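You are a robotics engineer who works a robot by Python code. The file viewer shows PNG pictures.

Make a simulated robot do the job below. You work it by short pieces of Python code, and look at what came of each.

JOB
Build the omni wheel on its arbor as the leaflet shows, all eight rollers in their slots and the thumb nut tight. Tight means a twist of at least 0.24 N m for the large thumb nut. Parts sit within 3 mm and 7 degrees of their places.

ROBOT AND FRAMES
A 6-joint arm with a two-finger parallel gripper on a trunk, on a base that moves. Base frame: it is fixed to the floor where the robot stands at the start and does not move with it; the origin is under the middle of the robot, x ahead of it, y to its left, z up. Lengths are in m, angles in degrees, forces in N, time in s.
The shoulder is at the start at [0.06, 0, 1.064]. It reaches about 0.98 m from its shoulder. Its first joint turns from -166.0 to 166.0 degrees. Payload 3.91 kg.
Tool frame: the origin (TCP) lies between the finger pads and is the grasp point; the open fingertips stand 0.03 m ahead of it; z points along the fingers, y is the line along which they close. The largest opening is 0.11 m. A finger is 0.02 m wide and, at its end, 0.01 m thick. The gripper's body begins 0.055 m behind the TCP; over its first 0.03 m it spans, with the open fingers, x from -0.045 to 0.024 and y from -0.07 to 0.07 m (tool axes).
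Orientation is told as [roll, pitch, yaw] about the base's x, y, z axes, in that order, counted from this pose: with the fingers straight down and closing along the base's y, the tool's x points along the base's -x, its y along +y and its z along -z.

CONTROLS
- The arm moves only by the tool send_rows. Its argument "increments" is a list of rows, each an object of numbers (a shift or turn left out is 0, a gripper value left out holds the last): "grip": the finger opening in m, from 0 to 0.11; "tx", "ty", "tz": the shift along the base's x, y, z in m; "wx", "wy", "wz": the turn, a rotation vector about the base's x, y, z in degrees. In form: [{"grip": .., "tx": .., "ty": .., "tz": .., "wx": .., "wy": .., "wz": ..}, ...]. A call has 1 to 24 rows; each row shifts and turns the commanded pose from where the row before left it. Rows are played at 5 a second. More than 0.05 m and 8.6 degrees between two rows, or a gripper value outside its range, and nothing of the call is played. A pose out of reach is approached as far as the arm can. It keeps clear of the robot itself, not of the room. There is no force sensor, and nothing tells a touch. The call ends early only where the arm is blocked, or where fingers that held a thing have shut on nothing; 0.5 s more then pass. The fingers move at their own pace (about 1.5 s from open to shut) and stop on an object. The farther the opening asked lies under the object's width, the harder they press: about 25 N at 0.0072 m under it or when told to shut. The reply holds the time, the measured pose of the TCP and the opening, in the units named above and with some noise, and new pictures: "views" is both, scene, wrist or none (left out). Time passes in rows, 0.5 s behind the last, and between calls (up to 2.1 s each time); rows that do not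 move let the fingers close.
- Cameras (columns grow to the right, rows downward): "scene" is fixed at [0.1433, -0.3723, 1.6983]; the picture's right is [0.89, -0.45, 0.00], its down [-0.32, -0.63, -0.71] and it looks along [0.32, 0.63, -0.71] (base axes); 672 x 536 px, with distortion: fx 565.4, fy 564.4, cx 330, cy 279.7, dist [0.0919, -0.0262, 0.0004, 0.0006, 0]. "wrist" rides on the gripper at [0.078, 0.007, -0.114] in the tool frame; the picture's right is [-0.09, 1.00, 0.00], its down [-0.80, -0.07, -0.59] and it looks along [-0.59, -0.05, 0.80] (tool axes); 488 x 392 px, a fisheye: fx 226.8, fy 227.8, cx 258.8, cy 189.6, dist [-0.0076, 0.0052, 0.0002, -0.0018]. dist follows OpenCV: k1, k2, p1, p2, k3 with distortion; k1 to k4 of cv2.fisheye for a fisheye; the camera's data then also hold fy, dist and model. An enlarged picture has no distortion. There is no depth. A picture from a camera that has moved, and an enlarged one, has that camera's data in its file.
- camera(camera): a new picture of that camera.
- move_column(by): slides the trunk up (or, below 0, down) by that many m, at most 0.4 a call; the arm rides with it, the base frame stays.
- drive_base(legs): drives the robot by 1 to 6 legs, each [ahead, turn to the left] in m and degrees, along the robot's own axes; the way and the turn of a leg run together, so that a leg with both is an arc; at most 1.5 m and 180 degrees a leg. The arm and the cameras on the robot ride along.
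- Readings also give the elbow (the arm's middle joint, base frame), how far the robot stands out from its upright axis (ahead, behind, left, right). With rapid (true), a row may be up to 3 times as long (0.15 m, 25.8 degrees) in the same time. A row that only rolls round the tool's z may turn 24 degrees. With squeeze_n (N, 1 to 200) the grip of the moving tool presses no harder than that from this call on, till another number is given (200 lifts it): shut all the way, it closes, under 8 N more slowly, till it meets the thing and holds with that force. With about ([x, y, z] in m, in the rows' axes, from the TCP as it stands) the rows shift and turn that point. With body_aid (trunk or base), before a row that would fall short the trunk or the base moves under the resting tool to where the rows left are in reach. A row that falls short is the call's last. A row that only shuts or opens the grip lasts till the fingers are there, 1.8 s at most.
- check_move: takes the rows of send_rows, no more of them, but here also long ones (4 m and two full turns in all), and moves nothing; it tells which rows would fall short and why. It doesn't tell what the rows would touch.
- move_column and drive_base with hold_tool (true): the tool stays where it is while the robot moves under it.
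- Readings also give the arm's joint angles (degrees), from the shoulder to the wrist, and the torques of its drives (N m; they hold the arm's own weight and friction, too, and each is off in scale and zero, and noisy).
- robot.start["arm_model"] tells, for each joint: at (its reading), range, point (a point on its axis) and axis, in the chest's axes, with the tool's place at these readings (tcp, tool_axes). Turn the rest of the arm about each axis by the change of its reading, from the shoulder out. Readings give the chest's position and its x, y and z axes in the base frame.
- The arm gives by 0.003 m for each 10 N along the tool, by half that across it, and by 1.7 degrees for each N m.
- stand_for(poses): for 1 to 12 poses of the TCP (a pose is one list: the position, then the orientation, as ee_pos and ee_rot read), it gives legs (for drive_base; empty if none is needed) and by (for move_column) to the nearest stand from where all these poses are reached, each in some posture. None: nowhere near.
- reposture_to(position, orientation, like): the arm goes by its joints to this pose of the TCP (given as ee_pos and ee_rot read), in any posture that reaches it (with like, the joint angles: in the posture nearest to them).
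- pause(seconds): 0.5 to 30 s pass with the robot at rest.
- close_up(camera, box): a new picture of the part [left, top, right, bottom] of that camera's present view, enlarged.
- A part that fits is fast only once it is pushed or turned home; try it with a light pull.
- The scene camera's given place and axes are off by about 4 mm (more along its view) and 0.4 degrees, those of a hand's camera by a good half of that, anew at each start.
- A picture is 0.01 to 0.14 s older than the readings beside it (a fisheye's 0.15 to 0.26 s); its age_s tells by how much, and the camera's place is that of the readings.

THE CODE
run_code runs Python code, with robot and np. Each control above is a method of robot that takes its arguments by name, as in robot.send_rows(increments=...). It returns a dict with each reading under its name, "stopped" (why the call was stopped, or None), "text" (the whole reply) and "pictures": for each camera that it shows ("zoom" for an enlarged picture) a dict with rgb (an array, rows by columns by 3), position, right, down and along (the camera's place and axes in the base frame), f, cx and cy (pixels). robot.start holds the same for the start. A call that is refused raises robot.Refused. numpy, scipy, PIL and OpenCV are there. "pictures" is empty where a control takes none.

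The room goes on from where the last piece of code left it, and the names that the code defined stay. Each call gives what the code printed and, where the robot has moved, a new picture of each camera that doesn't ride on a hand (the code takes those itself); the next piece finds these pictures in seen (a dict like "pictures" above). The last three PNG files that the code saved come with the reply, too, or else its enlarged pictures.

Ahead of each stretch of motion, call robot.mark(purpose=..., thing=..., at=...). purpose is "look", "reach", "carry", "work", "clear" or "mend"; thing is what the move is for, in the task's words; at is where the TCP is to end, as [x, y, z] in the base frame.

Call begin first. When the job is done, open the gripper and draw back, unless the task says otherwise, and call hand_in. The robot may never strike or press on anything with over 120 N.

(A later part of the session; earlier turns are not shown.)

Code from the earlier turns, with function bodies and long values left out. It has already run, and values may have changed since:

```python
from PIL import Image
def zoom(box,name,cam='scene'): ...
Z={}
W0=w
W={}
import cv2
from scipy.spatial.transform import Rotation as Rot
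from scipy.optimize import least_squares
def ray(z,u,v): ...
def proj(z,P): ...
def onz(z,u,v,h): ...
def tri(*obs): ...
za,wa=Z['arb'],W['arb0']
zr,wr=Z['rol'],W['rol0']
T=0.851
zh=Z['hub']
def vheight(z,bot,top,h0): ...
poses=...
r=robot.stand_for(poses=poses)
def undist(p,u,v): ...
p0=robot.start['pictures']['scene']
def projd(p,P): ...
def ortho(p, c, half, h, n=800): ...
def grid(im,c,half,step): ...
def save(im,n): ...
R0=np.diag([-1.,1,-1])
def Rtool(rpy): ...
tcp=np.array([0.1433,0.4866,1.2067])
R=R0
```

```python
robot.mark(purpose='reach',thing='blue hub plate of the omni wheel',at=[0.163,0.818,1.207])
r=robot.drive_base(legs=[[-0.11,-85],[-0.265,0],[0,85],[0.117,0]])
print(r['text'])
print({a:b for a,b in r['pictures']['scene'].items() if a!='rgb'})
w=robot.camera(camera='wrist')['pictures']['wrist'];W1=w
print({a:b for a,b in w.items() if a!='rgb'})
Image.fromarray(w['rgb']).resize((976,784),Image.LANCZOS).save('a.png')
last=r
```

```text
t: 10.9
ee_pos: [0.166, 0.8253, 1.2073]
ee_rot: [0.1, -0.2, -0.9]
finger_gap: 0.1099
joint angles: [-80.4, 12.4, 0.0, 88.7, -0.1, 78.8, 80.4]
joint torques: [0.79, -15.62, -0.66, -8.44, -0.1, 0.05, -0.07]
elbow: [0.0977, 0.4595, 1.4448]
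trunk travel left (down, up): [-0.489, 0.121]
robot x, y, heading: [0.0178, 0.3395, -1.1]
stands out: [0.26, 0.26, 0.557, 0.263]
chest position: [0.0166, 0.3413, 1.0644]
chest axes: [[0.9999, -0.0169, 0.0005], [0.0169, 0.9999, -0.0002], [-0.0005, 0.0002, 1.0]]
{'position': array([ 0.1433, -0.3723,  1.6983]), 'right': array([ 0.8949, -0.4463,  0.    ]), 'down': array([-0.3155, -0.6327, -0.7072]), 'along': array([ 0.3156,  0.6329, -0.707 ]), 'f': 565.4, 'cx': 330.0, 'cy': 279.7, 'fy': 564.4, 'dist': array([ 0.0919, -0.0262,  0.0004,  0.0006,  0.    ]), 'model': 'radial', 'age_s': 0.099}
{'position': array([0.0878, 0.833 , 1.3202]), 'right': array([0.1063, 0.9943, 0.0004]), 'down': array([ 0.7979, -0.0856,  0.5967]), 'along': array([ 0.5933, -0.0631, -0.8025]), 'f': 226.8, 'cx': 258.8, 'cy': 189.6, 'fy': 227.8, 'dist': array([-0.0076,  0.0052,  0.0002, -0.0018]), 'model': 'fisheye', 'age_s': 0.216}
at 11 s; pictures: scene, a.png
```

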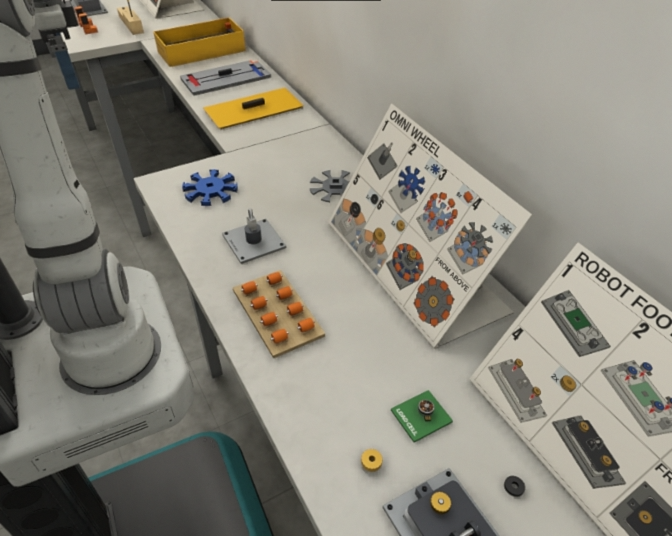

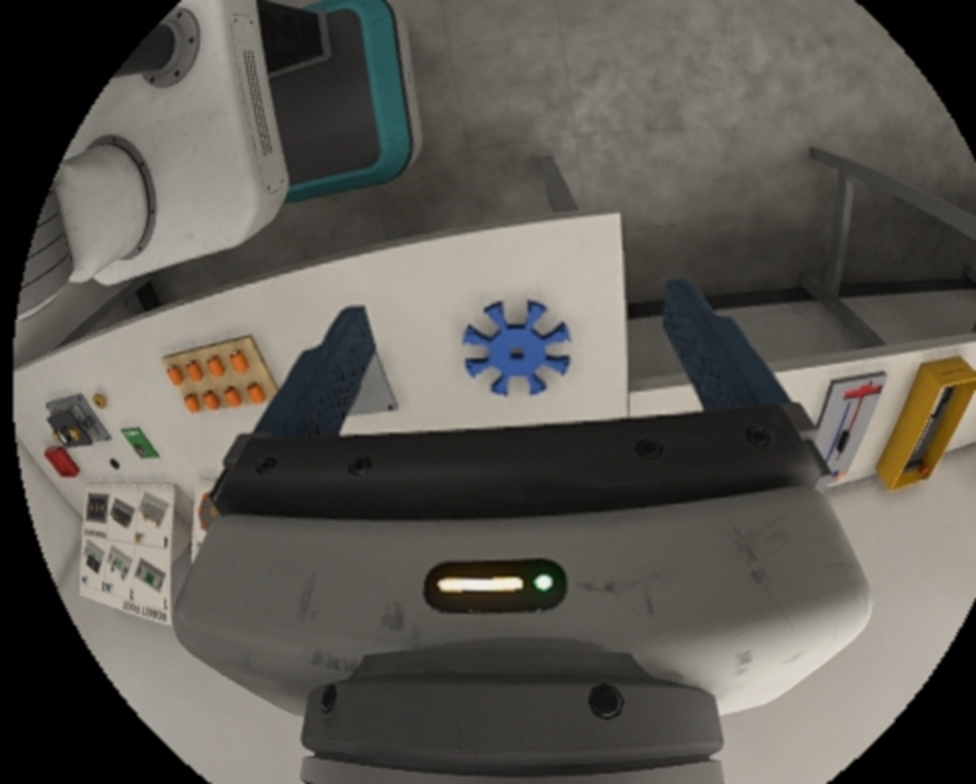

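```python
for i in range(6):
    r=robot.camera(camera='wrist');w=r['pictures']['wrist']
    print(w['position'],w['right'],w['along'],[k for k in r])
W['hub1']=zoom([222,140,294,210],'a.png','wrist')
W['rol1']=zoom([76,155,146,215],'b.png','wrist')
print(W['hub1']['position'],W['hub1']['along'])
r=robot.check_move(increments=[{'tx':0.23,'ty':-0.02,'tz':-0.32},{'tx':0.287,'ty':-0.128},{'tz':0.12},{'tx':-0.112,'ty':-0.82},{'tz':-0.12}]);print(r['text'])
```

```text
[0.0878 0.833  1.3202] [0.1063 0.9943 0.0004] [ 0.5933 -0.0631 -0.8025] ['stopped', 'text', 'taken', 'pictures']
[0.0878 0.833  1.3202] [0.1063 0.9943 0.0004] [ 0.5933 -0.0631 -0.8025] ['stopped', 'text', 'taken', 'pictures']
[0.0878 0.833  1.3202] [0.1063 0.9943 0.0004] [ 0.5933 -0.0631 -0.8025] ['stopped', 'text', 'taken', 'pictures']
[0.0878 0.833  1.3202] [0.1063 0.9943 0.0004] [ 0.5933 -0.0631 -0.8025] ['stopped', 'text', 'taken', 'pictures']
[0.0878 0.833  1.3202] [0.1063 0.9943 0.0004] [ 0.5933 -0.0631 -0.8025] ['stopped', 'text', 'taken', 'pictures']
[0.0878 0.833  1.3202] [0.1063 0.9943 0.0004] [ 0.5933 -0.0631 -0.8025] ['stopped', 'text', 'taken', 'pictures']
[0.0878 0.833  1.3202] [ 0.5933 -0.0631 -0.8025]
every row is in reach
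at 11 s; pictures: scene, a.png, b.png
```

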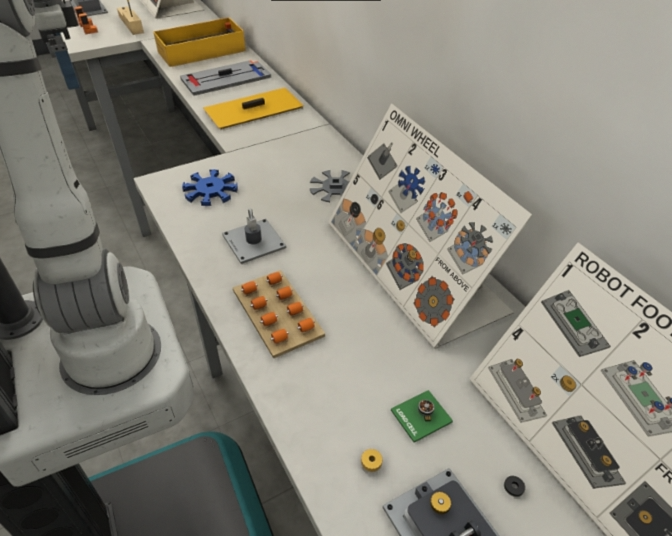

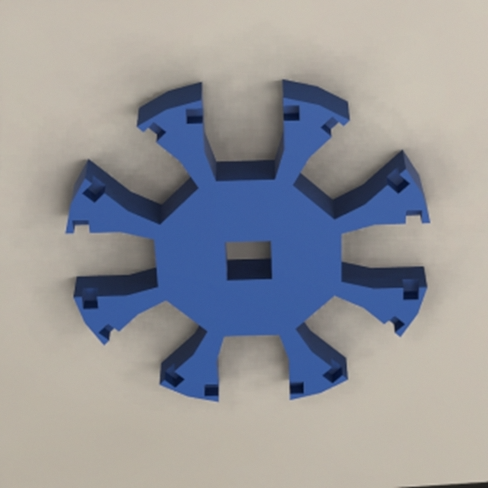

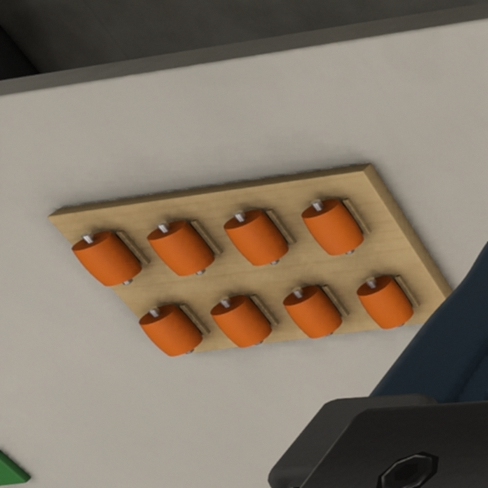

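```python
from scipy.ndimage import map_coordinates, gaussian_filter
def camR(p):
    M=np.stack([p['right'],p['down'],p['along']],1);U,_,V=np.linalg.svd(M);return U@V
RC=R0.T@camR(W0)   # camera axes in tool
TC=np.array([0.078,0.007,-0.114])
def toolpose(p):
    R=camR(p)@RC.T; return p['position']-R@TC,R
def rpy(R): return Rot.from_matrix(R@R0.T).as_euler('xyz',degrees=True)
print(toolpose(W1)[0],rpy(toolpose(W1)[1]))
P={};PR={}
def par(n,v,s): P[n]=v;PR[n]=(v,s)
for c,st,sr in(('s',0.004,0.4),('w',0.0022,0.22)):
    for a in 'xyz': par(c+'t'+a,0,st*(1.5 if a=='z' else 1));par(c+'r'+a,0,np.radians(sr))
def isscene(p): return p['position'][2]>1.69
def cal(p,Q=None):
    Q=Q or P;c='s' if isscene(p) else 'w'
    if '_R' not in p: p['_R']=camR(p)
    R=p['_R']
    q=dict(p);q['position']=p['position']+R@np.array([Q[c+'t'+a] for a in'xyz'])
    R=R@cv2.Rodrigues(np.array([Q[c+'r'+a] for a in'xyz'],float))[0]
    q['right'],q['down'],q['along']=R.T
    return q
def Rz(a): c,s=np.cos(a),np.sin(a);return np.array([[c,-s,0],[s,c,0],[0,0,1]])
def segs(L):
    # L: list of (A,B,n) -> points, tangents
    pts=[];tg=[]
    for A,B,n in L:
        A=np.array(A,float);B=np.array(B,float);t=((np.arange(n)+1)/(n+1))[:,None]
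        pts.append(A+(B-A)*t);tg.append(np.tile((B-A)/np.linalg.norm(B-A),(n,1)))
    return np.vstack(pts),np.vstack(tg)
def circ(c,r,a0=0,a1=360,n=36):
    a=np.radians(a0+(a1-a0)*(np.arange(n)+.5)/n)
    return np.array(c)+r*np.stack([np.cos(a),np.sin(a),0*a],1),np.stack([-np.sin(a),np.cos(a),0*a],1)
def cat(*m): return np.vstack([a[0] for a in m]),np.vstack([a[1] for a in m])
def place(m,Q,n):
    R=Rz(Q[n+'a'])
    if n+'rx' in Q: R=cv2.Rodrigues(np.array([Q[n+'rx'],Q[n+'ry'],0.]))[0]@R
    return m[0]@R.T+np.array([Q[n+'x'],Q[n+'y'],Q[n+'z']]),m[1]@R.T
def pose(n,x,y,z,a,s=0.02,sa=10,tilt=0):
    par(n+'x',x,s);par(n+'y',y,s);par(n+'z',z,s);par(n+'a',np.radians(a),np.radians(sa))
    if tilt: par(n+'rx',0,np.radians(tilt));par(n+'ry',0,np.radians(tilt))
for n,v in dict(ri=.034,wi=.0105,rk=.047,w=.01375,rn1=.0587,rn2=.0643,wn=.019,ro=.0665,Ro=.068).items(): par('H'+n,v,0.002)
R8=[Rz(k*np.pi/4) for k in range(8)]
def hubloc(Q,notch=True):
    ri,wi,rk,w,rn1,rn2,wn,ro,Ro=[Q['H'+n] for n in 'ri wi rk w rn1 rn2 wn ro Ro'.split()]
    L=[((ri,-wi,0),(ri,wi,0),5)]
    for s in(1,-1):
        L+=[((ri,s*wi,0),(rk,s*w,0),3),((rk,s*w,0),(rn1,s*w,0),3),((ro,s*w,0),(Ro*np.cos(np.pi/8),s*Ro*np.sin(np.pi/8),0),3)]
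        if notch: L+=[((rn1,s*w,0),(rn1,s*wn,0),1),((rn2,s*w,0),(rn2,s*wn,0),1),((rn1,s*wn,0),(rn2,s*wn,0),1)]
    p,t=segs(L)
    return np.vstack([p@R.T for R in R8]),np.vstack([t@R.T for R in R8])
def Mhub(n): return lambda Q,c: place(hubloc(Q),Q,n)
def rect(hx,hy,z,n,sides=(0,1,2,3)):
    C=[(hx,-hy,z),(hx,hy,z),(-hx,hy,z),(-hx,-hy,z)]  # sides: 0:+x 1:+y 2:-x 3:-y
    return segs([(C[i],C[(i+1)%4],n) for i in sides])
class Ob:
    def __init__(s,name,img,model,sig=0.6,mask=None):
        s.name=name;s.img=img;s.model=model;s.sig=sig;s.mask=mask
        s.sm=gaussian_filter(np.sqrt(img['rgb'].astype(float)*255),(0.8,0.8,0))
    def search(s,rng,thr=2.0):
        c=cal(s.img);p,t=s.model(P,c);u=proj(c,p);d=proj(c,p+t*1e-4)-u;d/=np.linalg.norm(d,axis=1)[:,None]+1e-12
        n=np.stack([-d[:,1],d[:,0]],1);k=np.arange(-rng-1,rng+1.01,0.25)
        X=u[:,None,None,:]+n[:,None,None,:]*k[None,:,None,None]+d[:,None,None,:]*np.array([-1.5,0,1.5])[None,None,:,None]
        V=np.stack([map_coordinates(s.sm[...,ch],[X[...,1],X[...,0]],order=1,mode='nearest').mean(2) for ch in range(3)],-1)
        G=np.linalg.norm(V[:,8:]-V[:,:-8],axis=2)/2;kk=k[4:-4]
        G=gaussian_filter(G,(0,1.5))
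        loc=np.zeros_like(G,bool);loc[:,1:-1]=(G[:,1:-1]>=G[:,:-2])&(G[:,1:-1]>=G[:,2:])
        Sc=np.where(loc&(G>thr),np.sqrt(G)*np.exp(-0.5*(kk/(rng*0.7))**2),0)
        j=Sc.argmax(1);i=np.arange(len(j));ok=Sc[i,j]>0;j=np.clip(j,1,len(kk)-2)
        a,b,e=G[i,j-1],G[i,j],G[i,j+1];off=kk[j]+0.25*np.clip(0.5*(a-e)/np.minimum(a-2*b+e,-1e-9),-1,1)
        h,w=s.sm.shape[:2];ok&=(u[:,0]>3)&(u[:,0]<w-4)&(u[:,1]>3)&(u[:,1]<h-4)
        if s.mask is not None: ok&=s.mask(p,u,c)
        s.ok=ok;s.n=n[ok];s.q=(u+n*off[:,None])[ok]
    def res(s,Q):
        c=cal(s.img,Q);p,_=s.model(Q,c)
        return ((proj(c,p[s.ok])-s.q)*s.n).sum(1)
    def draw(s,fn,sc=2):
        im=cv2.resize(s.img['rgb'],None,fx=sc,fy=sc,interpolation=cv2.INTER_CUBIC);c=cal(s.img)
        u=proj(c,s.model(P,c)[0]);ok=getattr(s,'ok',np.ones(len(u),bool))
        for q,o in zip(u,ok): cv2.circle(im,tuple(np.round(((q+.5)*sc-.5)*8).astype(int).tolist()),12,(0,255,0) if o else (255,0,255),-1,cv2.LINE_AA,3)
        if fn: save(im,fn)
        return im
SD={}
def fit(obs,free,rngs=(12,6,3,2),extra=None,quiet=False):
    free=list(dict.fromkeys(free));s0=np.array([PR[n][1] for n in free]);m0=np.array([PR[n][0] for n in free])
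    for rng in rngs:
        if rng:
            for o in obs:o.search(rng)
        def f(x):
            Q=dict(P);Q.update(zip(free,m0+x*s0));r=[]
            for o in obs:
                e=o.res(Q);c=max(0.5,(rng or 2)/4)
                e=np.sign(e)*c*np.sqrt(np.log1p((e/c)**2))
                r.append(e/o.sig/max(1,np.sqrt(len(e)/40)))
            if extra: r.append(np.array(extra(Q)))
            return np.concatenate(r+[x])
        S=least_squares(f,(np.array([P[n] for n in free])-m0)/s0,method='lm',max_nfev=12*(len(free)+1),diff_step=None,xtol=1e-5,ftol=1e-5)
        P.update(zip(free,m0+S.x*s0))
    sd=np.sqrt(np.diag(np.linalg.inv(S.jac.T@S.jac)))*s0;SD.update(zip(free,sd))
    if not quiet:
        print('; '.join('%s n=%d med=%.2f'%(o.name,o.ok.sum(),np.median(np.abs(o.res(P)))) for o in obs))
        show(free)
def isang(n): return (n[-1]=='a' and n[:-1]+'x' in P) or n[-2:] in('rx','ry','rz')
def show(names): print(', '.join('%s=%.2f(%.2f)'%((n,np.degrees(P[n]),np.degrees(SD.get(n,0))) if isang(n) else (n,P[n]*1e3,SD.get(n,0)*1e3)) for n in names))
def pn(n): return [n+a for a in ('x','y','z','a','rx','ry') if n+a in P]
CAM=[c+k+a for c in 'sw' for k in 'tr' for a in 'xyz'];HS=[n for n in P if n[0]=='H']
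pose('h0',0.397,0.8066,0.865,-4.5)
o1=Ob('hubS',Z['hub'],Mhub('h0'))
fit([o1],['h0x','h0y','h0a']+HS)
# coarse: points
pts=[[(za,s),(wa,w_)] for s,w_ in [((114,262),(364,138)),((242,460),(125,165)),((556,350),(142,343)),((417,161),(358,320))]]
pts+=[[(zr,(70,144)),(wr,(399,126)),(W['rol1'],(364,170))],[(zr,(120,158)),(wr,(337,168)),(W['rol1'],(318,204))],[(zr,(438,371)),(wr,(59,305)),(W['rol1'],(153,311))]]
pts+=[[(zh,a),(W['hub1'],b)] for a,b in[((299,241),(271,241)),((355,229),(272,279)),((367,259),(227,280)),((311,272),(226,241))]]
def fpts(x):
    Q=dict(P);Q.update({n:x[i]*PR[n][1] for i,n in enumerate(CAM)});r=[x]
    for L in pts:
        cs=[(cal(z,Q),*q) for z,q in L];X,_=tri(*cs)
        r+=[(proj(c,X)[0]-np.array([u,v]))/1.5 for c,u,v in cs]
    return np.concatenate(r)
S=least_squares(fpts,np.zeros(12));P.update({n:S.x[i]*PR[n][1] for i,n in enumerate(CAM)});show(CAM);print(S.fun[12:].round(1))
for L in pts: print(tri(*[(cal(z),*q) for z,q in L]))
o1.draw('a.png')
```

```text
[0.1661 0.8245 1.2065] [-0.0066 -0.2157 -1.0691]
hubS n=231 med=0.27
h0x=396.78(0.06), h0y=806.60(0.07), h0a=-4.66(0.07), Hri=34.26(0.10), Hwi=10.49(0.25), Hrk=46.42(0.86), Hw=13.99(0.10), Hrn1=57.53(0.18), Hrn2=63.15(0.20), Hwn=19.42(0.18), Hro=66.37(0.30), HRo=68.36(0.31)
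stx=0.44(0.00), sty=-1.14(0.00), stz=4.34(0.00), srx=-0.24(0.00), sry=-0.20(0.00), srz=-0.49(0.00), wtx=-0.48(0.00), wty=-0.22(0.00), wtz=-0.79(0.00), wrx=0.01(0.00), wry=0.03(0.00), wrz=-0.02(0.00)
[ 0.1 -0.2 -0.1 -0.1 -0.1  0.1  0.   0.1  0.1 -0.1 -0.  -0.1 -0.1  0.3  0.1  0.2 -0.2 -0.2 -0.5 -0.6  0.4  0.4  0.5  0.1  0.6 -0.2 -0.5 -0.  -0.
 -0.3 -0.4  0.1  0.3 -0.2  0.  -0.  -0.  -0.  -0.   0.1  0.   0.1 -0.1  0.1  0.   0.1 -0.1  0.1  0.   0.2]
(array([0.367 , 0.6135, 0.8588]), [np.float64(0.08), np.float64(0.08)])
(array([0.3714, 0.5196, 0.859 ]), [np.float64(0.04), np.float64(0.04)])
(array([0.4651, 0.5241, 0.859 ]), [np.float64(0.06), np.float64(0.06)])
(array([0.4602, 0.6175, 0.8593]), [np.float64(0.14), np.float64(0.14)])
(array([0.3225, 0.4443, 0.8569]), [np.float64(0.17), np.float64(0.48), np.float64(0.44)])
(array([0.334 , 0.4173, 0.8694]), [np.float64(0.25), np.float64(0.41), np.float64(0.35)])
(array([0.3969, 0.2762, 0.8695]), [np.float64(0.13), np.float64(0.28), np.float64(0.26)])
(array([0.3811, 0.8095, 0.8616]), [np.float64(0.02), np.float64(0.02)])
(array([0.3979, 0.8082, 0.8615]), [np.float64(0.03), np.float64(0.03)])
(array([0.3963, 0.7917, 0.8619]), [np.float64(0.05), np.float64(0.05)])
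(array([0.3796, 0.7932, 0.8615]), [np.float64(0.09), np.float64(0.09)])
at 11 s; pictures: a.png
```

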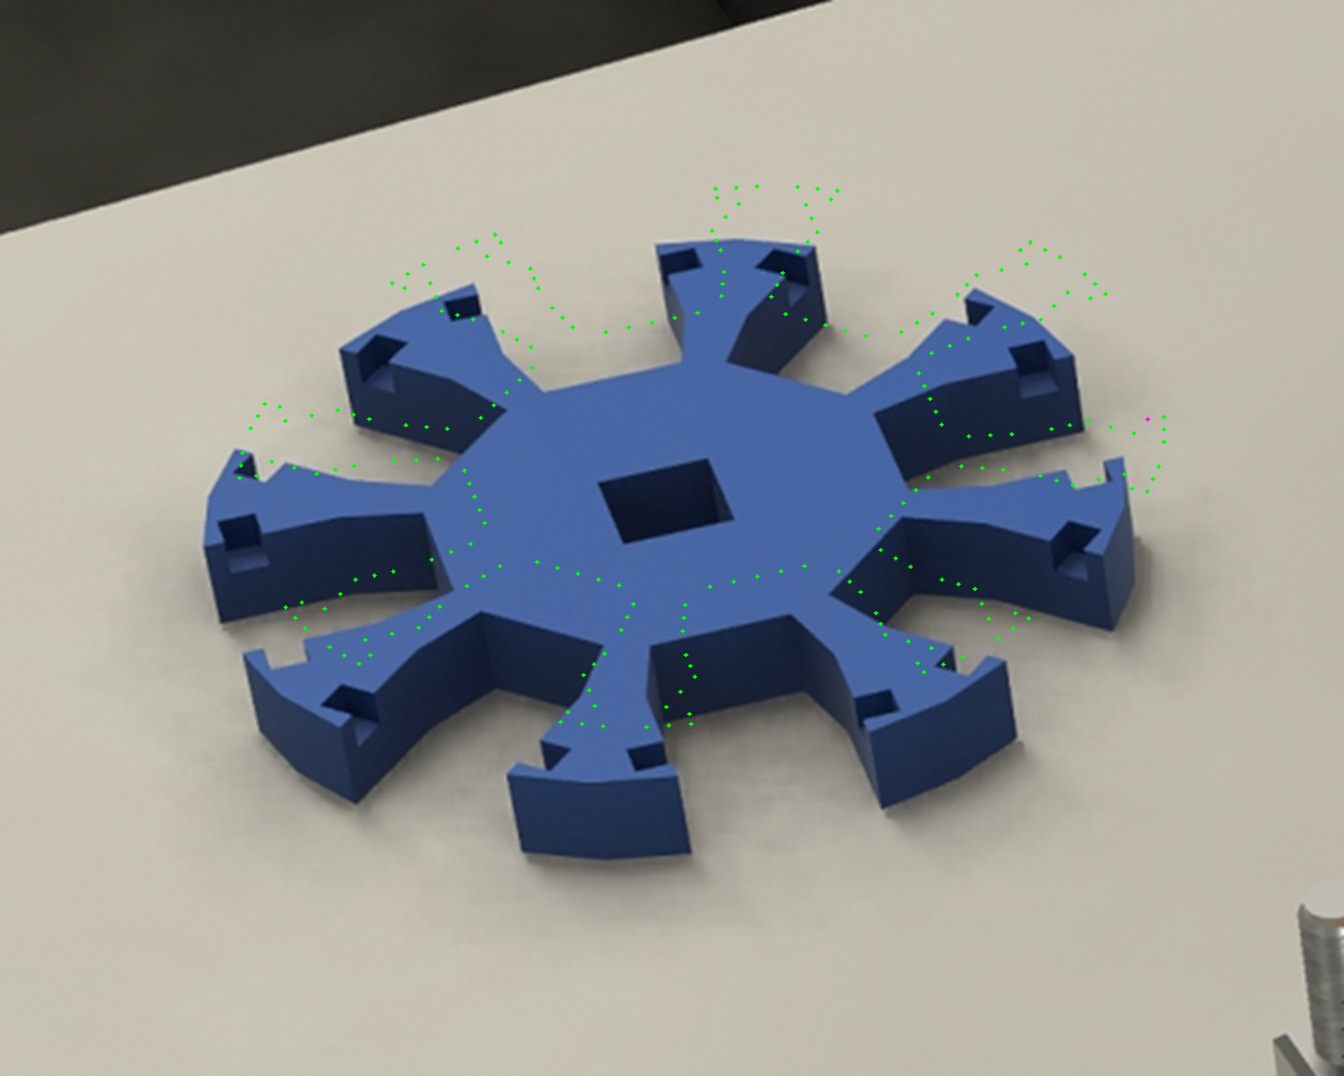

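```python
pose('h0',0.3887,0.8006,0.8616,-4.5)
OBS=[o1,Ob('hubW1',W['hub1'],Mhub('h0'))]
pose('A',0.4159,0.5686,0.8555,2.5);par('Aph',0.0545,0.002)
def Mplate(Q,c): return place(rect(Q['Aph'],Q['Aph'],0,12),Q,'A')
def ptsres(Q):
    r=[]
    for L in pts:
        cs=[(cal(z,Q),*q) for z,q in L];X,_=tri(*cs)
        r+=[(proj(c,X)[0]-np.array([u,v]))/1.5 for c,u,v in cs]
    return np.concatenate(r)
fit(OBS,pn('h0')+HS+CAM,extra=ptsres)

# motion helpers
CMD={'p':toolpose(W1)[0].copy(),'R':toolpose(W1)[1].copy(),'g':0.11}
LOG=[]
def yawof(R): return rpy(R)[2]
CMD['yaw']=yawof(CMD['R'])
def plan(wps,yaw=None,grip=None,v=0.04,wmax=8.0,rad=0.04,yspan=(0,1),gspan=(0,1),tilt=(0,0),ease=True):
    Wp=[CMD['p']]+[np.array(w,float) for w in wps];path=[Wp[0]]
    for i in range(1,len(Wp)-1):
        a,b,c=Wp[i-1],Wp[i],Wp[i+1];la,lc=np.linalg.norm(a-b),np.linalg.norm(c-b)
        ra=rad[i-1] if isinstance(rad,(list,tuple)) else rad
        p1=b+(a-b)/la*min(ra,la*0.5);p2=b+(c-b)/lc*min(ra,lc*0.5)
        for t in np.linspace(0,1,12): path.append((1-t)**2*p1+2*t*(1-t)*b+t*t*p2)
    path.append(Wp[-1]);path=np.array(path);s=np.r_[0,np.cumsum(np.linalg.norm(np.diff(path,axis=0),axis=1)+1e-9)];L=s[-1]
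    y0=CMD['yaw'];y1=y0 if yaw is None else yaw
    t0=Rot.from_matrix(CMD['R']@Rtool([0,0,y0]).T).as_rotvec();t1=np.radians([tilt[0],tilt[1],0])
    for n in range(1,200):
        k=np.arange(n)+.5;sp=np.minimum(1,np.minimum(k+.3,n-k+.1)/2.2) if ease else np.ones(n)
        u=np.r_[0,np.cumsum(sp)/sp.sum()]
        pp=np.stack([np.interp(u*L,s,path[:,j]) for j in range(3)],1)
        uy=np.clip((u-yspan[0])/(yspan[1]-yspan[0]),0,1);yy=y0+(y1-y0)*uy
        if np.linalg.norm(np.diff(pp,axis=0),axis=1).max()<=v+1e-9 and np.abs(np.diff(yy)).max()<=wmax+1e-9: break
    Rs=[Rot.from_rotvec(t0+(t1-t0)*a).as_matrix()@Rtool([0,0,y]) for a,y in zip(uy,yy)];rows=[]
    for i in range(n):
        d=pp[i+1]-pp[i];w=Rot.from_matrix(Rs[i+1]@Rs[i].T).as_rotvec(degrees=True)
        row={k:float(x) for k,x in zip(('tx','ty','tz','wx','wy','wz'),np.r_[d,w]) if abs(x)>1e-7}
        if grip is not None and u[i+1]>gspan[0]: row['grip']=float(grip)
        rows.append(row or {'tx':0.0})
    return rows,pp[-1],Rs[-1],y1
def wrist():
    w=robot.camera(camera='wrist')['pictures']['wrist'];return w
def report(r,quiet=False):
    global last,WC
    last=r;WC=wrist();p,R=toolpose(WC);LOG.append((r['ee_pos'],r['ee_rot'],p,R,CMD['p'].copy(),CMD['R'].copy(),r['joint angles'],r['joint torques']))
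    if not quiet:
        print('t',r['t'],'stop',r['stopped'],'cmd',CMD['p'],round(CMD['yaw'],2),'| tool',p,rpy(R).round(2),'err mm',((p-CMD['p'])*1e3).round(2),'gap',r['finger_gap'])
        print('   q',r['joint angles'],'tau',r['joint torques'])
def send(rows,**kw):
    for i in range(0,len(rows),24):
        r=robot.send_rows(increments=rows[i:i+24],**kw)
        if r['stopped']: print('STOPPED',r['text']);break
    return r
def go(wps,yaw=None,grip=None,squeeze=None,pre=[],post=[],quiet=False,**kw):
    rows,p,R,y=plan(wps,yaw,grip,**kw)
    r=send(pre+rows+post,**({'squeeze_n':squeeze} if squeeze else {}))
    CMD.update(p=p,R=R,yaw=y);report(r,quiet);return r
def grip(g,squeeze=None):
    r=send([{'grip':g}],**({'squeeze_n':squeeze} if squeeze else {}));report(r);return r
def mark(p,t,at): robot.mark(purpose=p,thing=t,at=[float(x) for x in at])
def wzoom(X,rad,fn=None):
    c=cal(WC);X=np.array(X,float);d=X-c['position'];d/=np.linalg.norm(d)
    e1=np.cross(c['down'],d);e1/=np.linalg.norm(e1);e2=np.cross(d,e1)
    u=projd(c,[X+rad*e for e in(e1,-e1,e2,-e2)]);m=projd(c,X)[0];h=np.abs(u-m).max()
    box=[max(0,m[0]-h),max(0,m[1]-h),min(488,m[0]+h),min(392,m[1]+h)]
    z=robot.close_up(camera='wrist',box=[int(round(b)) for b in box])['pictures']['zoom']
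    if fn: save(cv2.resize(z['rgb'],None,fx=2,fy=2,interpolation=cv2.INTER_CUBIC),fn)
    return z
def szoom(X,rad,fn=None):
    c=cal(p0);m=projd(c,X)[0];h=rad*565/((np.array(X)-c['position'])@c['along'])
    box=[max(0,m[0]-h*1.25),max(0,m[1]-h),min(672,m[0]+h*1.25),min(536,m[1]+h)]
    z=robot.close_up(camera='scene',box=[int(round(b)) for b in box])['pictures']['zoom']
    if fn: save(z['rgb'],fn)
    return z
def C(n): return np.array([P[n+a] for a in 'xyz'])
Z['post']=szoom([0.4159,0.5686,0.905],0.04,'c.png')
tgt=C('h0')+[0,0,0.06]
mark('reach','blue hub plate',C('h0')+[0,0,0.02])
r=go([tgt+[0,0,0.06],tgt],yaw=np.degrees(P['h0a']),grip=0.088,v=0.045)
save(cv2.resize(WC['rgb'],None,fx=2,fy=2,interpolation=cv2.INTER_CUBIC),'a.png')
W['hub2']=wzoom(C('h0'),0.072,'b.png')
```

```text
hubS n=231 med=0.10; hubW1 n=231 med=0.09
h0x=387.79(2.39), h0y=801.26(2.40), h0z=862.02(2.81), h0a=-4.09(0.09), Hri=34.00(0.09), Hwi=10.42(0.17), Hrk=46.03(0.59), Hw=13.91(0.07), Hrn1=57.09(0.15), Hrn2=62.62(0.16), Hwn=19.32(0.11), Hro=65.88(0.20), HRo=67.86(0.21), stx=1.14(2.69), sty=-0.63(2.43), stz=3.40(3.27), srx=-0.21(0.07), sry=-0.25(0.08), srz=-0.52(0.07), wtx=-0.21(2.01), wty=-0.31(2.00), wtz=-0.97(2.81), wrx=0.05(0.13), wry=0.09(0.14), wrz=-0.03(0.07)
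t 13.6 stop None cmd [0.3878 0.8013 0.922 ] -4.09 | tool [0.3907 0.8015 0.9227] [ 0.15  0.23 -4.28] err mm [2.95 0.28 0.66] gap 0.0879
   q [-56.6, 36.8, 0.0, 98.0, 0.4, 45.2, 59.6] tau [0.5, -22.46, -0.7, -6.94, -0.07, 0.16, -0.09]
at 14 s; pictures: scene, c.png, a.png, b.png
```

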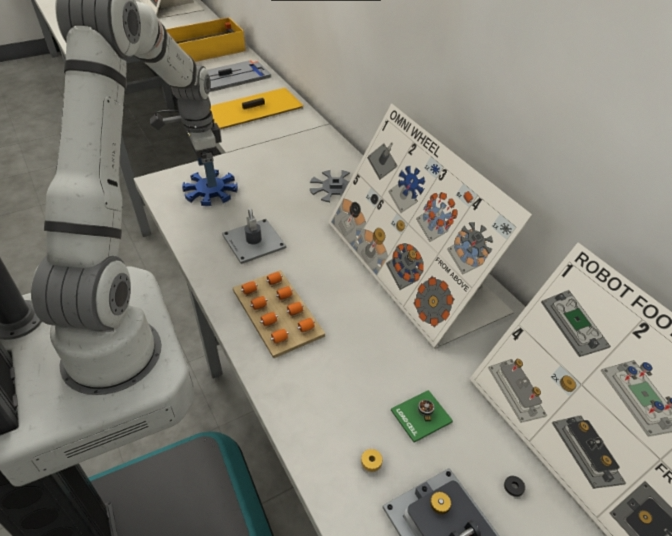

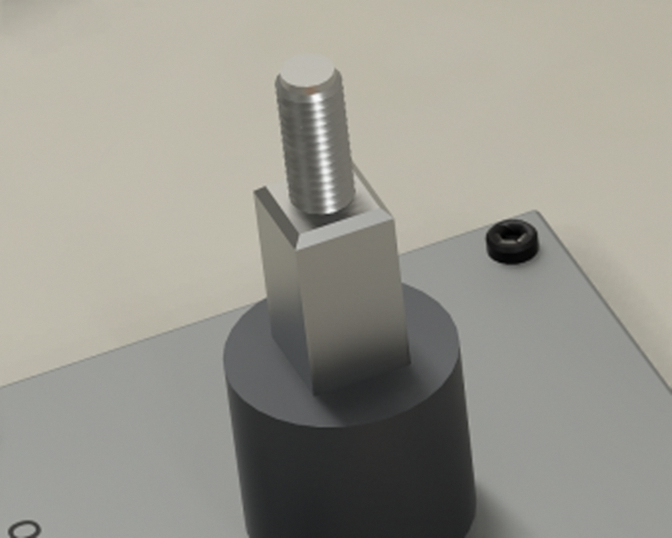

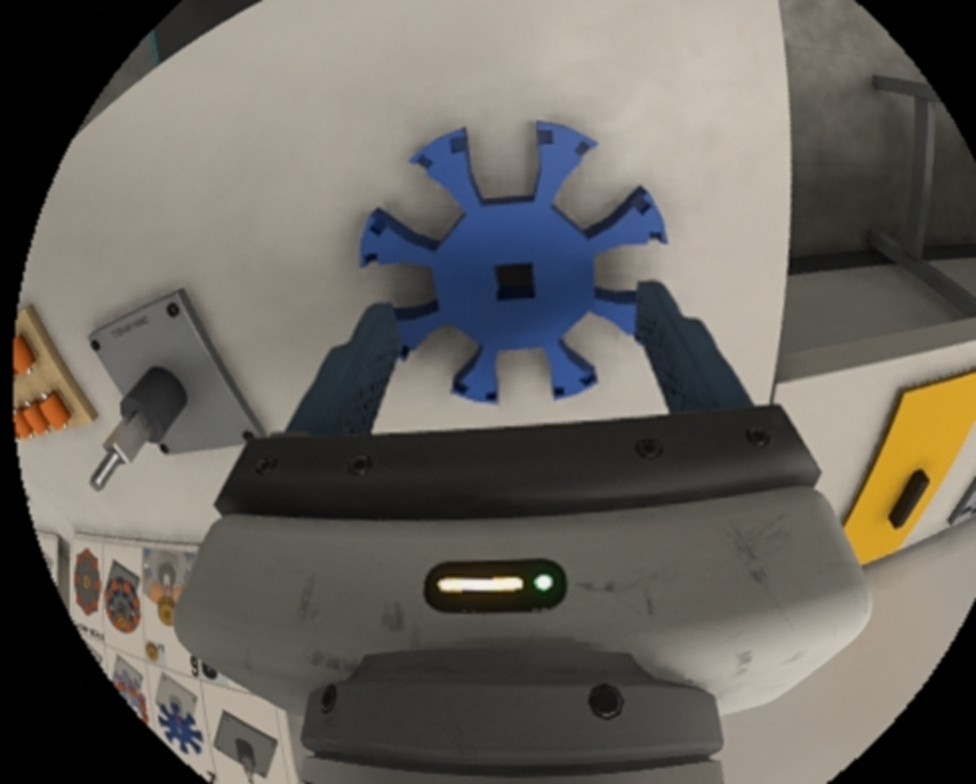

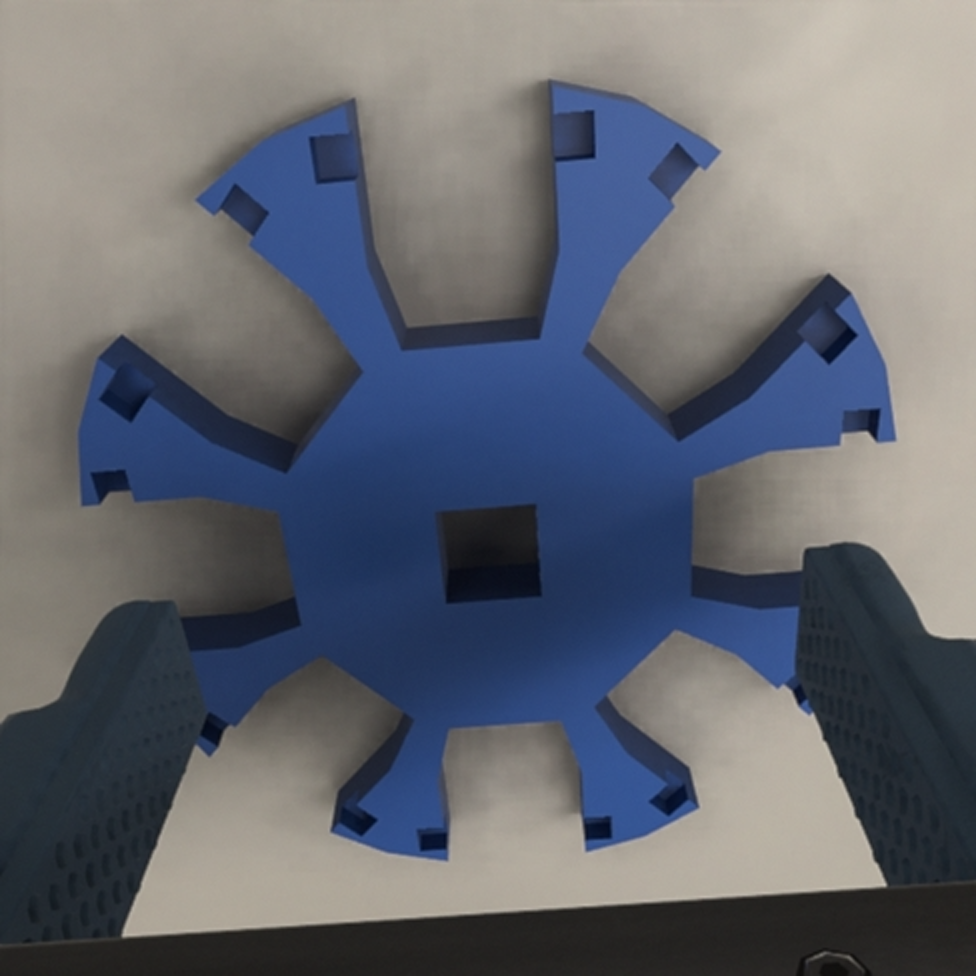

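```python
def now():
    global WC
    WC=wrist();p,R=toolpose(WC);print('now',p,rpy(R).round(2),'err mm',((p-CMD['p'])*1e3).round(2));return p,R
now();print(last['ee_pos'],last['ee_rot'],last['chest position'])
W['hub2']=wzoom(C('h0'),0.072)
W['arb2']=wzoom([0.4159,0.5686,0.885],0.075,'a.png')
W['post2']=wzoom([0.4159,0.5686,0.91],0.038,'b.png')
Z['fing2']=szoom(toolpose(WC)[0]+[0,0,-0.02],0.06,'c.png')
OBS.append(Ob('hubW2',W['hub2'],Mhub('h0')))
OBS+=[Ob('plS',Z['arb'],Mplate,sig=1),Ob('plW0',W['arb0'],Mplate,sig=1),Ob('plW2',W['arb2'],Mplate,sig=1)]
fit(OBS[:3],pn('h0')+HS+CAM,extra=ptsres)
print(np.mean([tri(*[(cal(z),*q) for z,q in L])[0] for L in pts[:4]],0))
```

```text
now [0.3907 0.8015 0.9227] [ 0.15  0.23 -4.28] err mm [2.95 0.28 0.66]
[0.3907, 0.8011, 0.9221] [0.3, 0.1, -4.3] [0.0171, 0.3414, 1.0644]
hubS n=231 med=0.21; hubW1 n=230 med=0.36; hubW2 n=212 med=0.64
h0x=388.99(2.23), h0y=799.88(2.00), h0z=861.03(2.60), h0a=-4.19(0.08), Hri=34.05(0.07), Hwi=10.45(0.17), Hrk=46.25(0.61), Hw=13.95(0.07), Hrn1=57.21(0.13), Hrn2=62.76(0.14), Hwn=19.35(0.12), Hro=65.98(0.19), HRo=67.97(0.19), stx=2.03(2.46), sty=-0.85(2.39), stz=0.80(3.28), srx=-0.28(0.08), sry=-0.20(0.08), srz=-0.49(0.06), wtx=-1.13(1.99), wty=-1.66(1.97), wtz=-1.72(2.80), wrx=-0.15(0.02), wry=0.06(0.03), wrz=-0.08(0.07)
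[0.4169 0.5686 0.8575]
at 14 s; pictures: a.png, b.png, c.png
```

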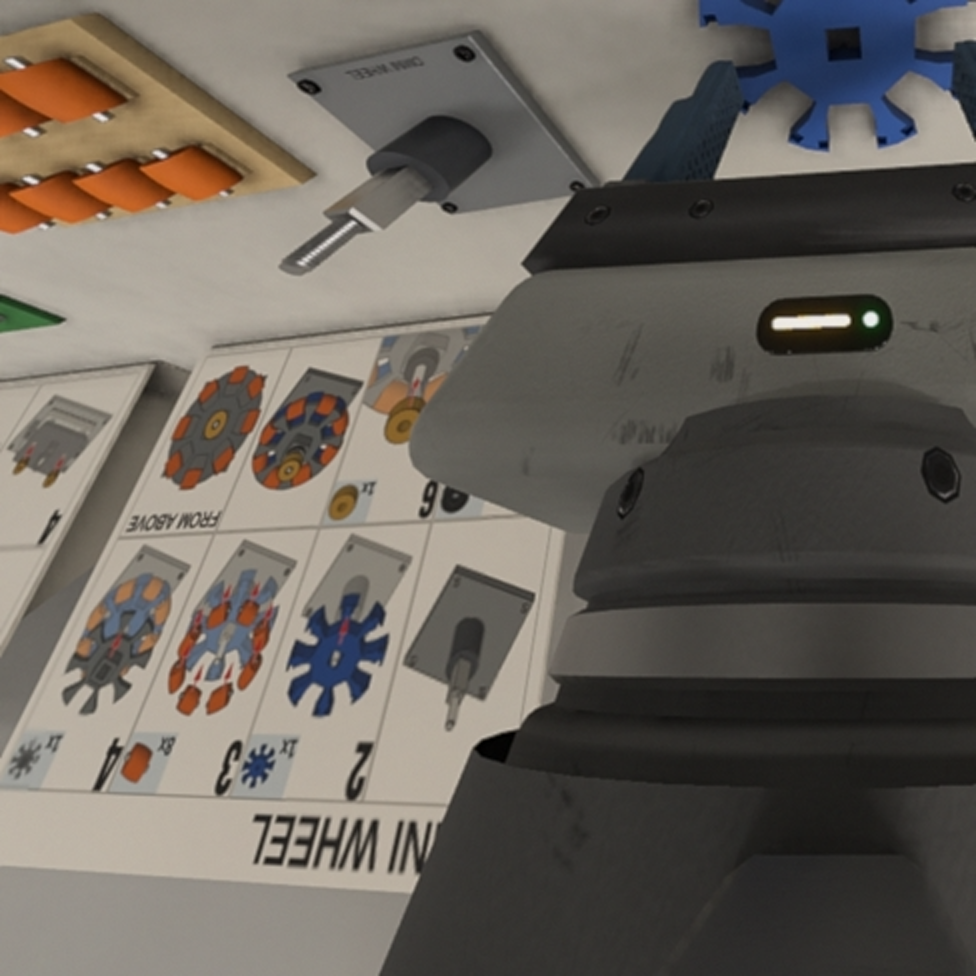

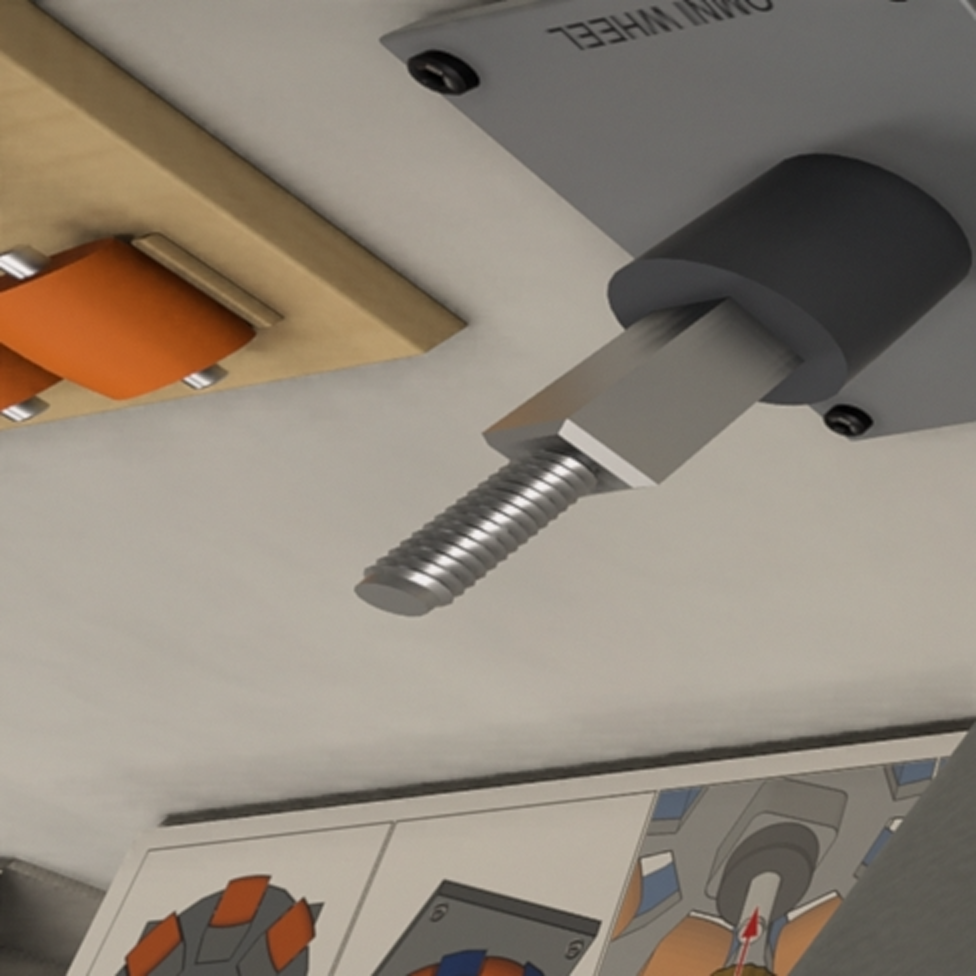

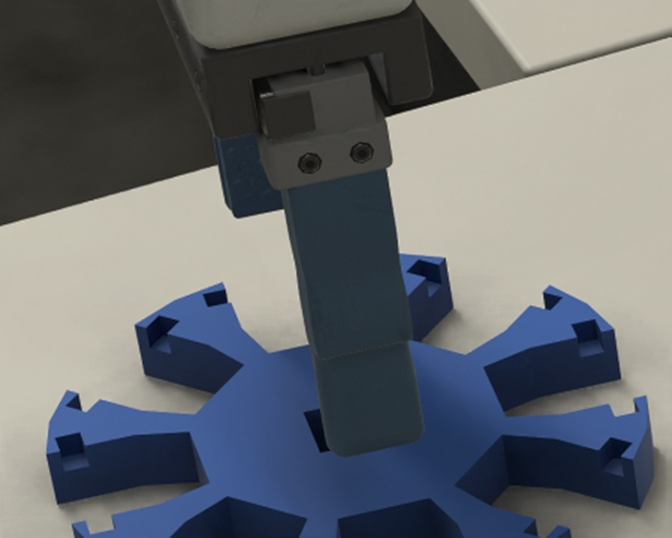

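```python
VK={}
def vkey(p):
    k=tuple(np.round(p['position'],4))+tuple(np.round(p['along'],4))
    if k not in VK:
        n='v%d_'%len(VK);VK[k]=n
        for a in 'xyz': par(n+'t'+a,0,0.0003);par(n+'r'+a,0,np.radians(0.1))
    return VK[k]
def vp(*imgs): return list(dict.fromkeys(vkey(p)+k+a for p in imgs if not isscene(p) for k in 'tr' for a in 'xyz'))
def rod(Q,n): return cv2.Rodrigues(np.array([Q[n+a] for a in'xyz'],float))[0]
def tv(Q,n): return np.array([Q[n+a] for a in'xyz'])
def tool(p,Q=None):
    Q=Q or P
    if '_t' not in p: p['_t']=toolpose(p);p['_v']=vkey(p)
    t,R=p['_t'];v=p['_v']
    if v+'tx' not in Q: return t,R
    return t+tv(Q,v+'t'),rod(Q,v+'r')@R
def cal(p,Q=None):
    Q=Q or P
    if isscene(p):
        if '_R' not in p: p['_R']=camR(p)
        q=dict(p);R=p['_R'];q['position']=p['position']+R@tv(Q,'st');R=R@rod(Q,'sr')
    else:
        t,Rt=tool(p,Q);q=dict(p);R=Rt@RC;q['position']=t+Rt@TC+R@tv(Q,'wt');R=R@rod(Q,'wr');q['tool']=(t,Rt)
    q['right'],q['down'],q['along']=R.T
    return q
t,R=toolpose(WC)
W['fl2']=wzoom(t+R@[0,-0.046,0.015],0.024,'a.png');W['fr2']=wzoom(t+R@[0,0.046,0.015],0.024,'b.png')
pose('A',0.4169,0.5686,0.8545,2.5)
fit(OBS,pn('h0')+pn('A')+['Aph']+HS+CAM+vp(*[o.img for o in OBS]),extra=ptsres)
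OBS[2].draw('c.png')
zp,wp=cal(Z['post']),cal(W['post2'])
for s,w_ in [((307,73),(393,597)),((299,250),(484,434)),((254,191),(569,420))]: print(tri((zp,*s),(wp,w_[0]/2-.25,w_[1]/2-.25)))
```

```text
hubS n=231 med=0.14; hubW1 n=231 med=0.17; hubW2 n=216 med=0.15; plS n=43 med=0.11; plW0 n=44 med=0.15; plW2 n=44 med=0.25
h0x=390.82(2.30), h0y=800.90(2.04), h0z=860.23(2.55), h0a=-4.34(0.11), Ax=417.86(2.21), Ay=568.87(2.03), Az=853.48(2.56), Aa=2.65(0.14), Aph=54.75(0.09), Hri=34.13(0.07), Hwi=10.47(0.13), Hrk=46.21(0.48), Hw=13.98(0.05), Hrn1=57.33(0.12), Hrn2=62.91(0.13), Hwn=19.41(0.09), Hro=66.15(0.17), HRo=68.16(0.17), stx=-0.12(2.69), sty=0.91(2.37), stz=-1.26(2.99), srx=-0.24(0.07), sry=-0.06(0.09), srz=-0.35(0.09), wtx=0.03(2.01), wty=-0.34(1.99), wtz=-0.48(2.75), wrx=-0.05(0.08), wry=0.06(0.09), wrz=-0.03(0.11), v1_tx=0.25(0.28), v1_ty=0.01(0.28), v1_tz=-0.03(0.28), v1_rx=0.08(0.07), v1_ry=-0.07(0.07), v1_rz=-0.14(0.07), v0_tx=-0.12(0.28), v0_ty=0.14(0.28), v0_tz=0.08(0.29), v0_rx=0.01(0.09), v0_ry=-0.03(0.09), v0_rz=0.25(0.07), v2_tx=-0.13(0.29), v2_ty=-0.15(0.29), v2_tz=-0.05(0.29), v2_rx=-0.09(0.08), v2_ry=0.08(0.08), v2_rz=-0.10(0.08)
(array([0.4174, 0.5681, 0.9401]), [np.float64(0.07), np.float64(0.07)])
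(array([0.4103, 0.5597, 0.9149]), [np.float64(0.21), np.float64(0.21)])
(array([0.4093, 0.5759, 0.9149]), [np.float64(0.01), np.float64(0.01)])
at 14 s; pictures: a.png, b.png, c.png
```

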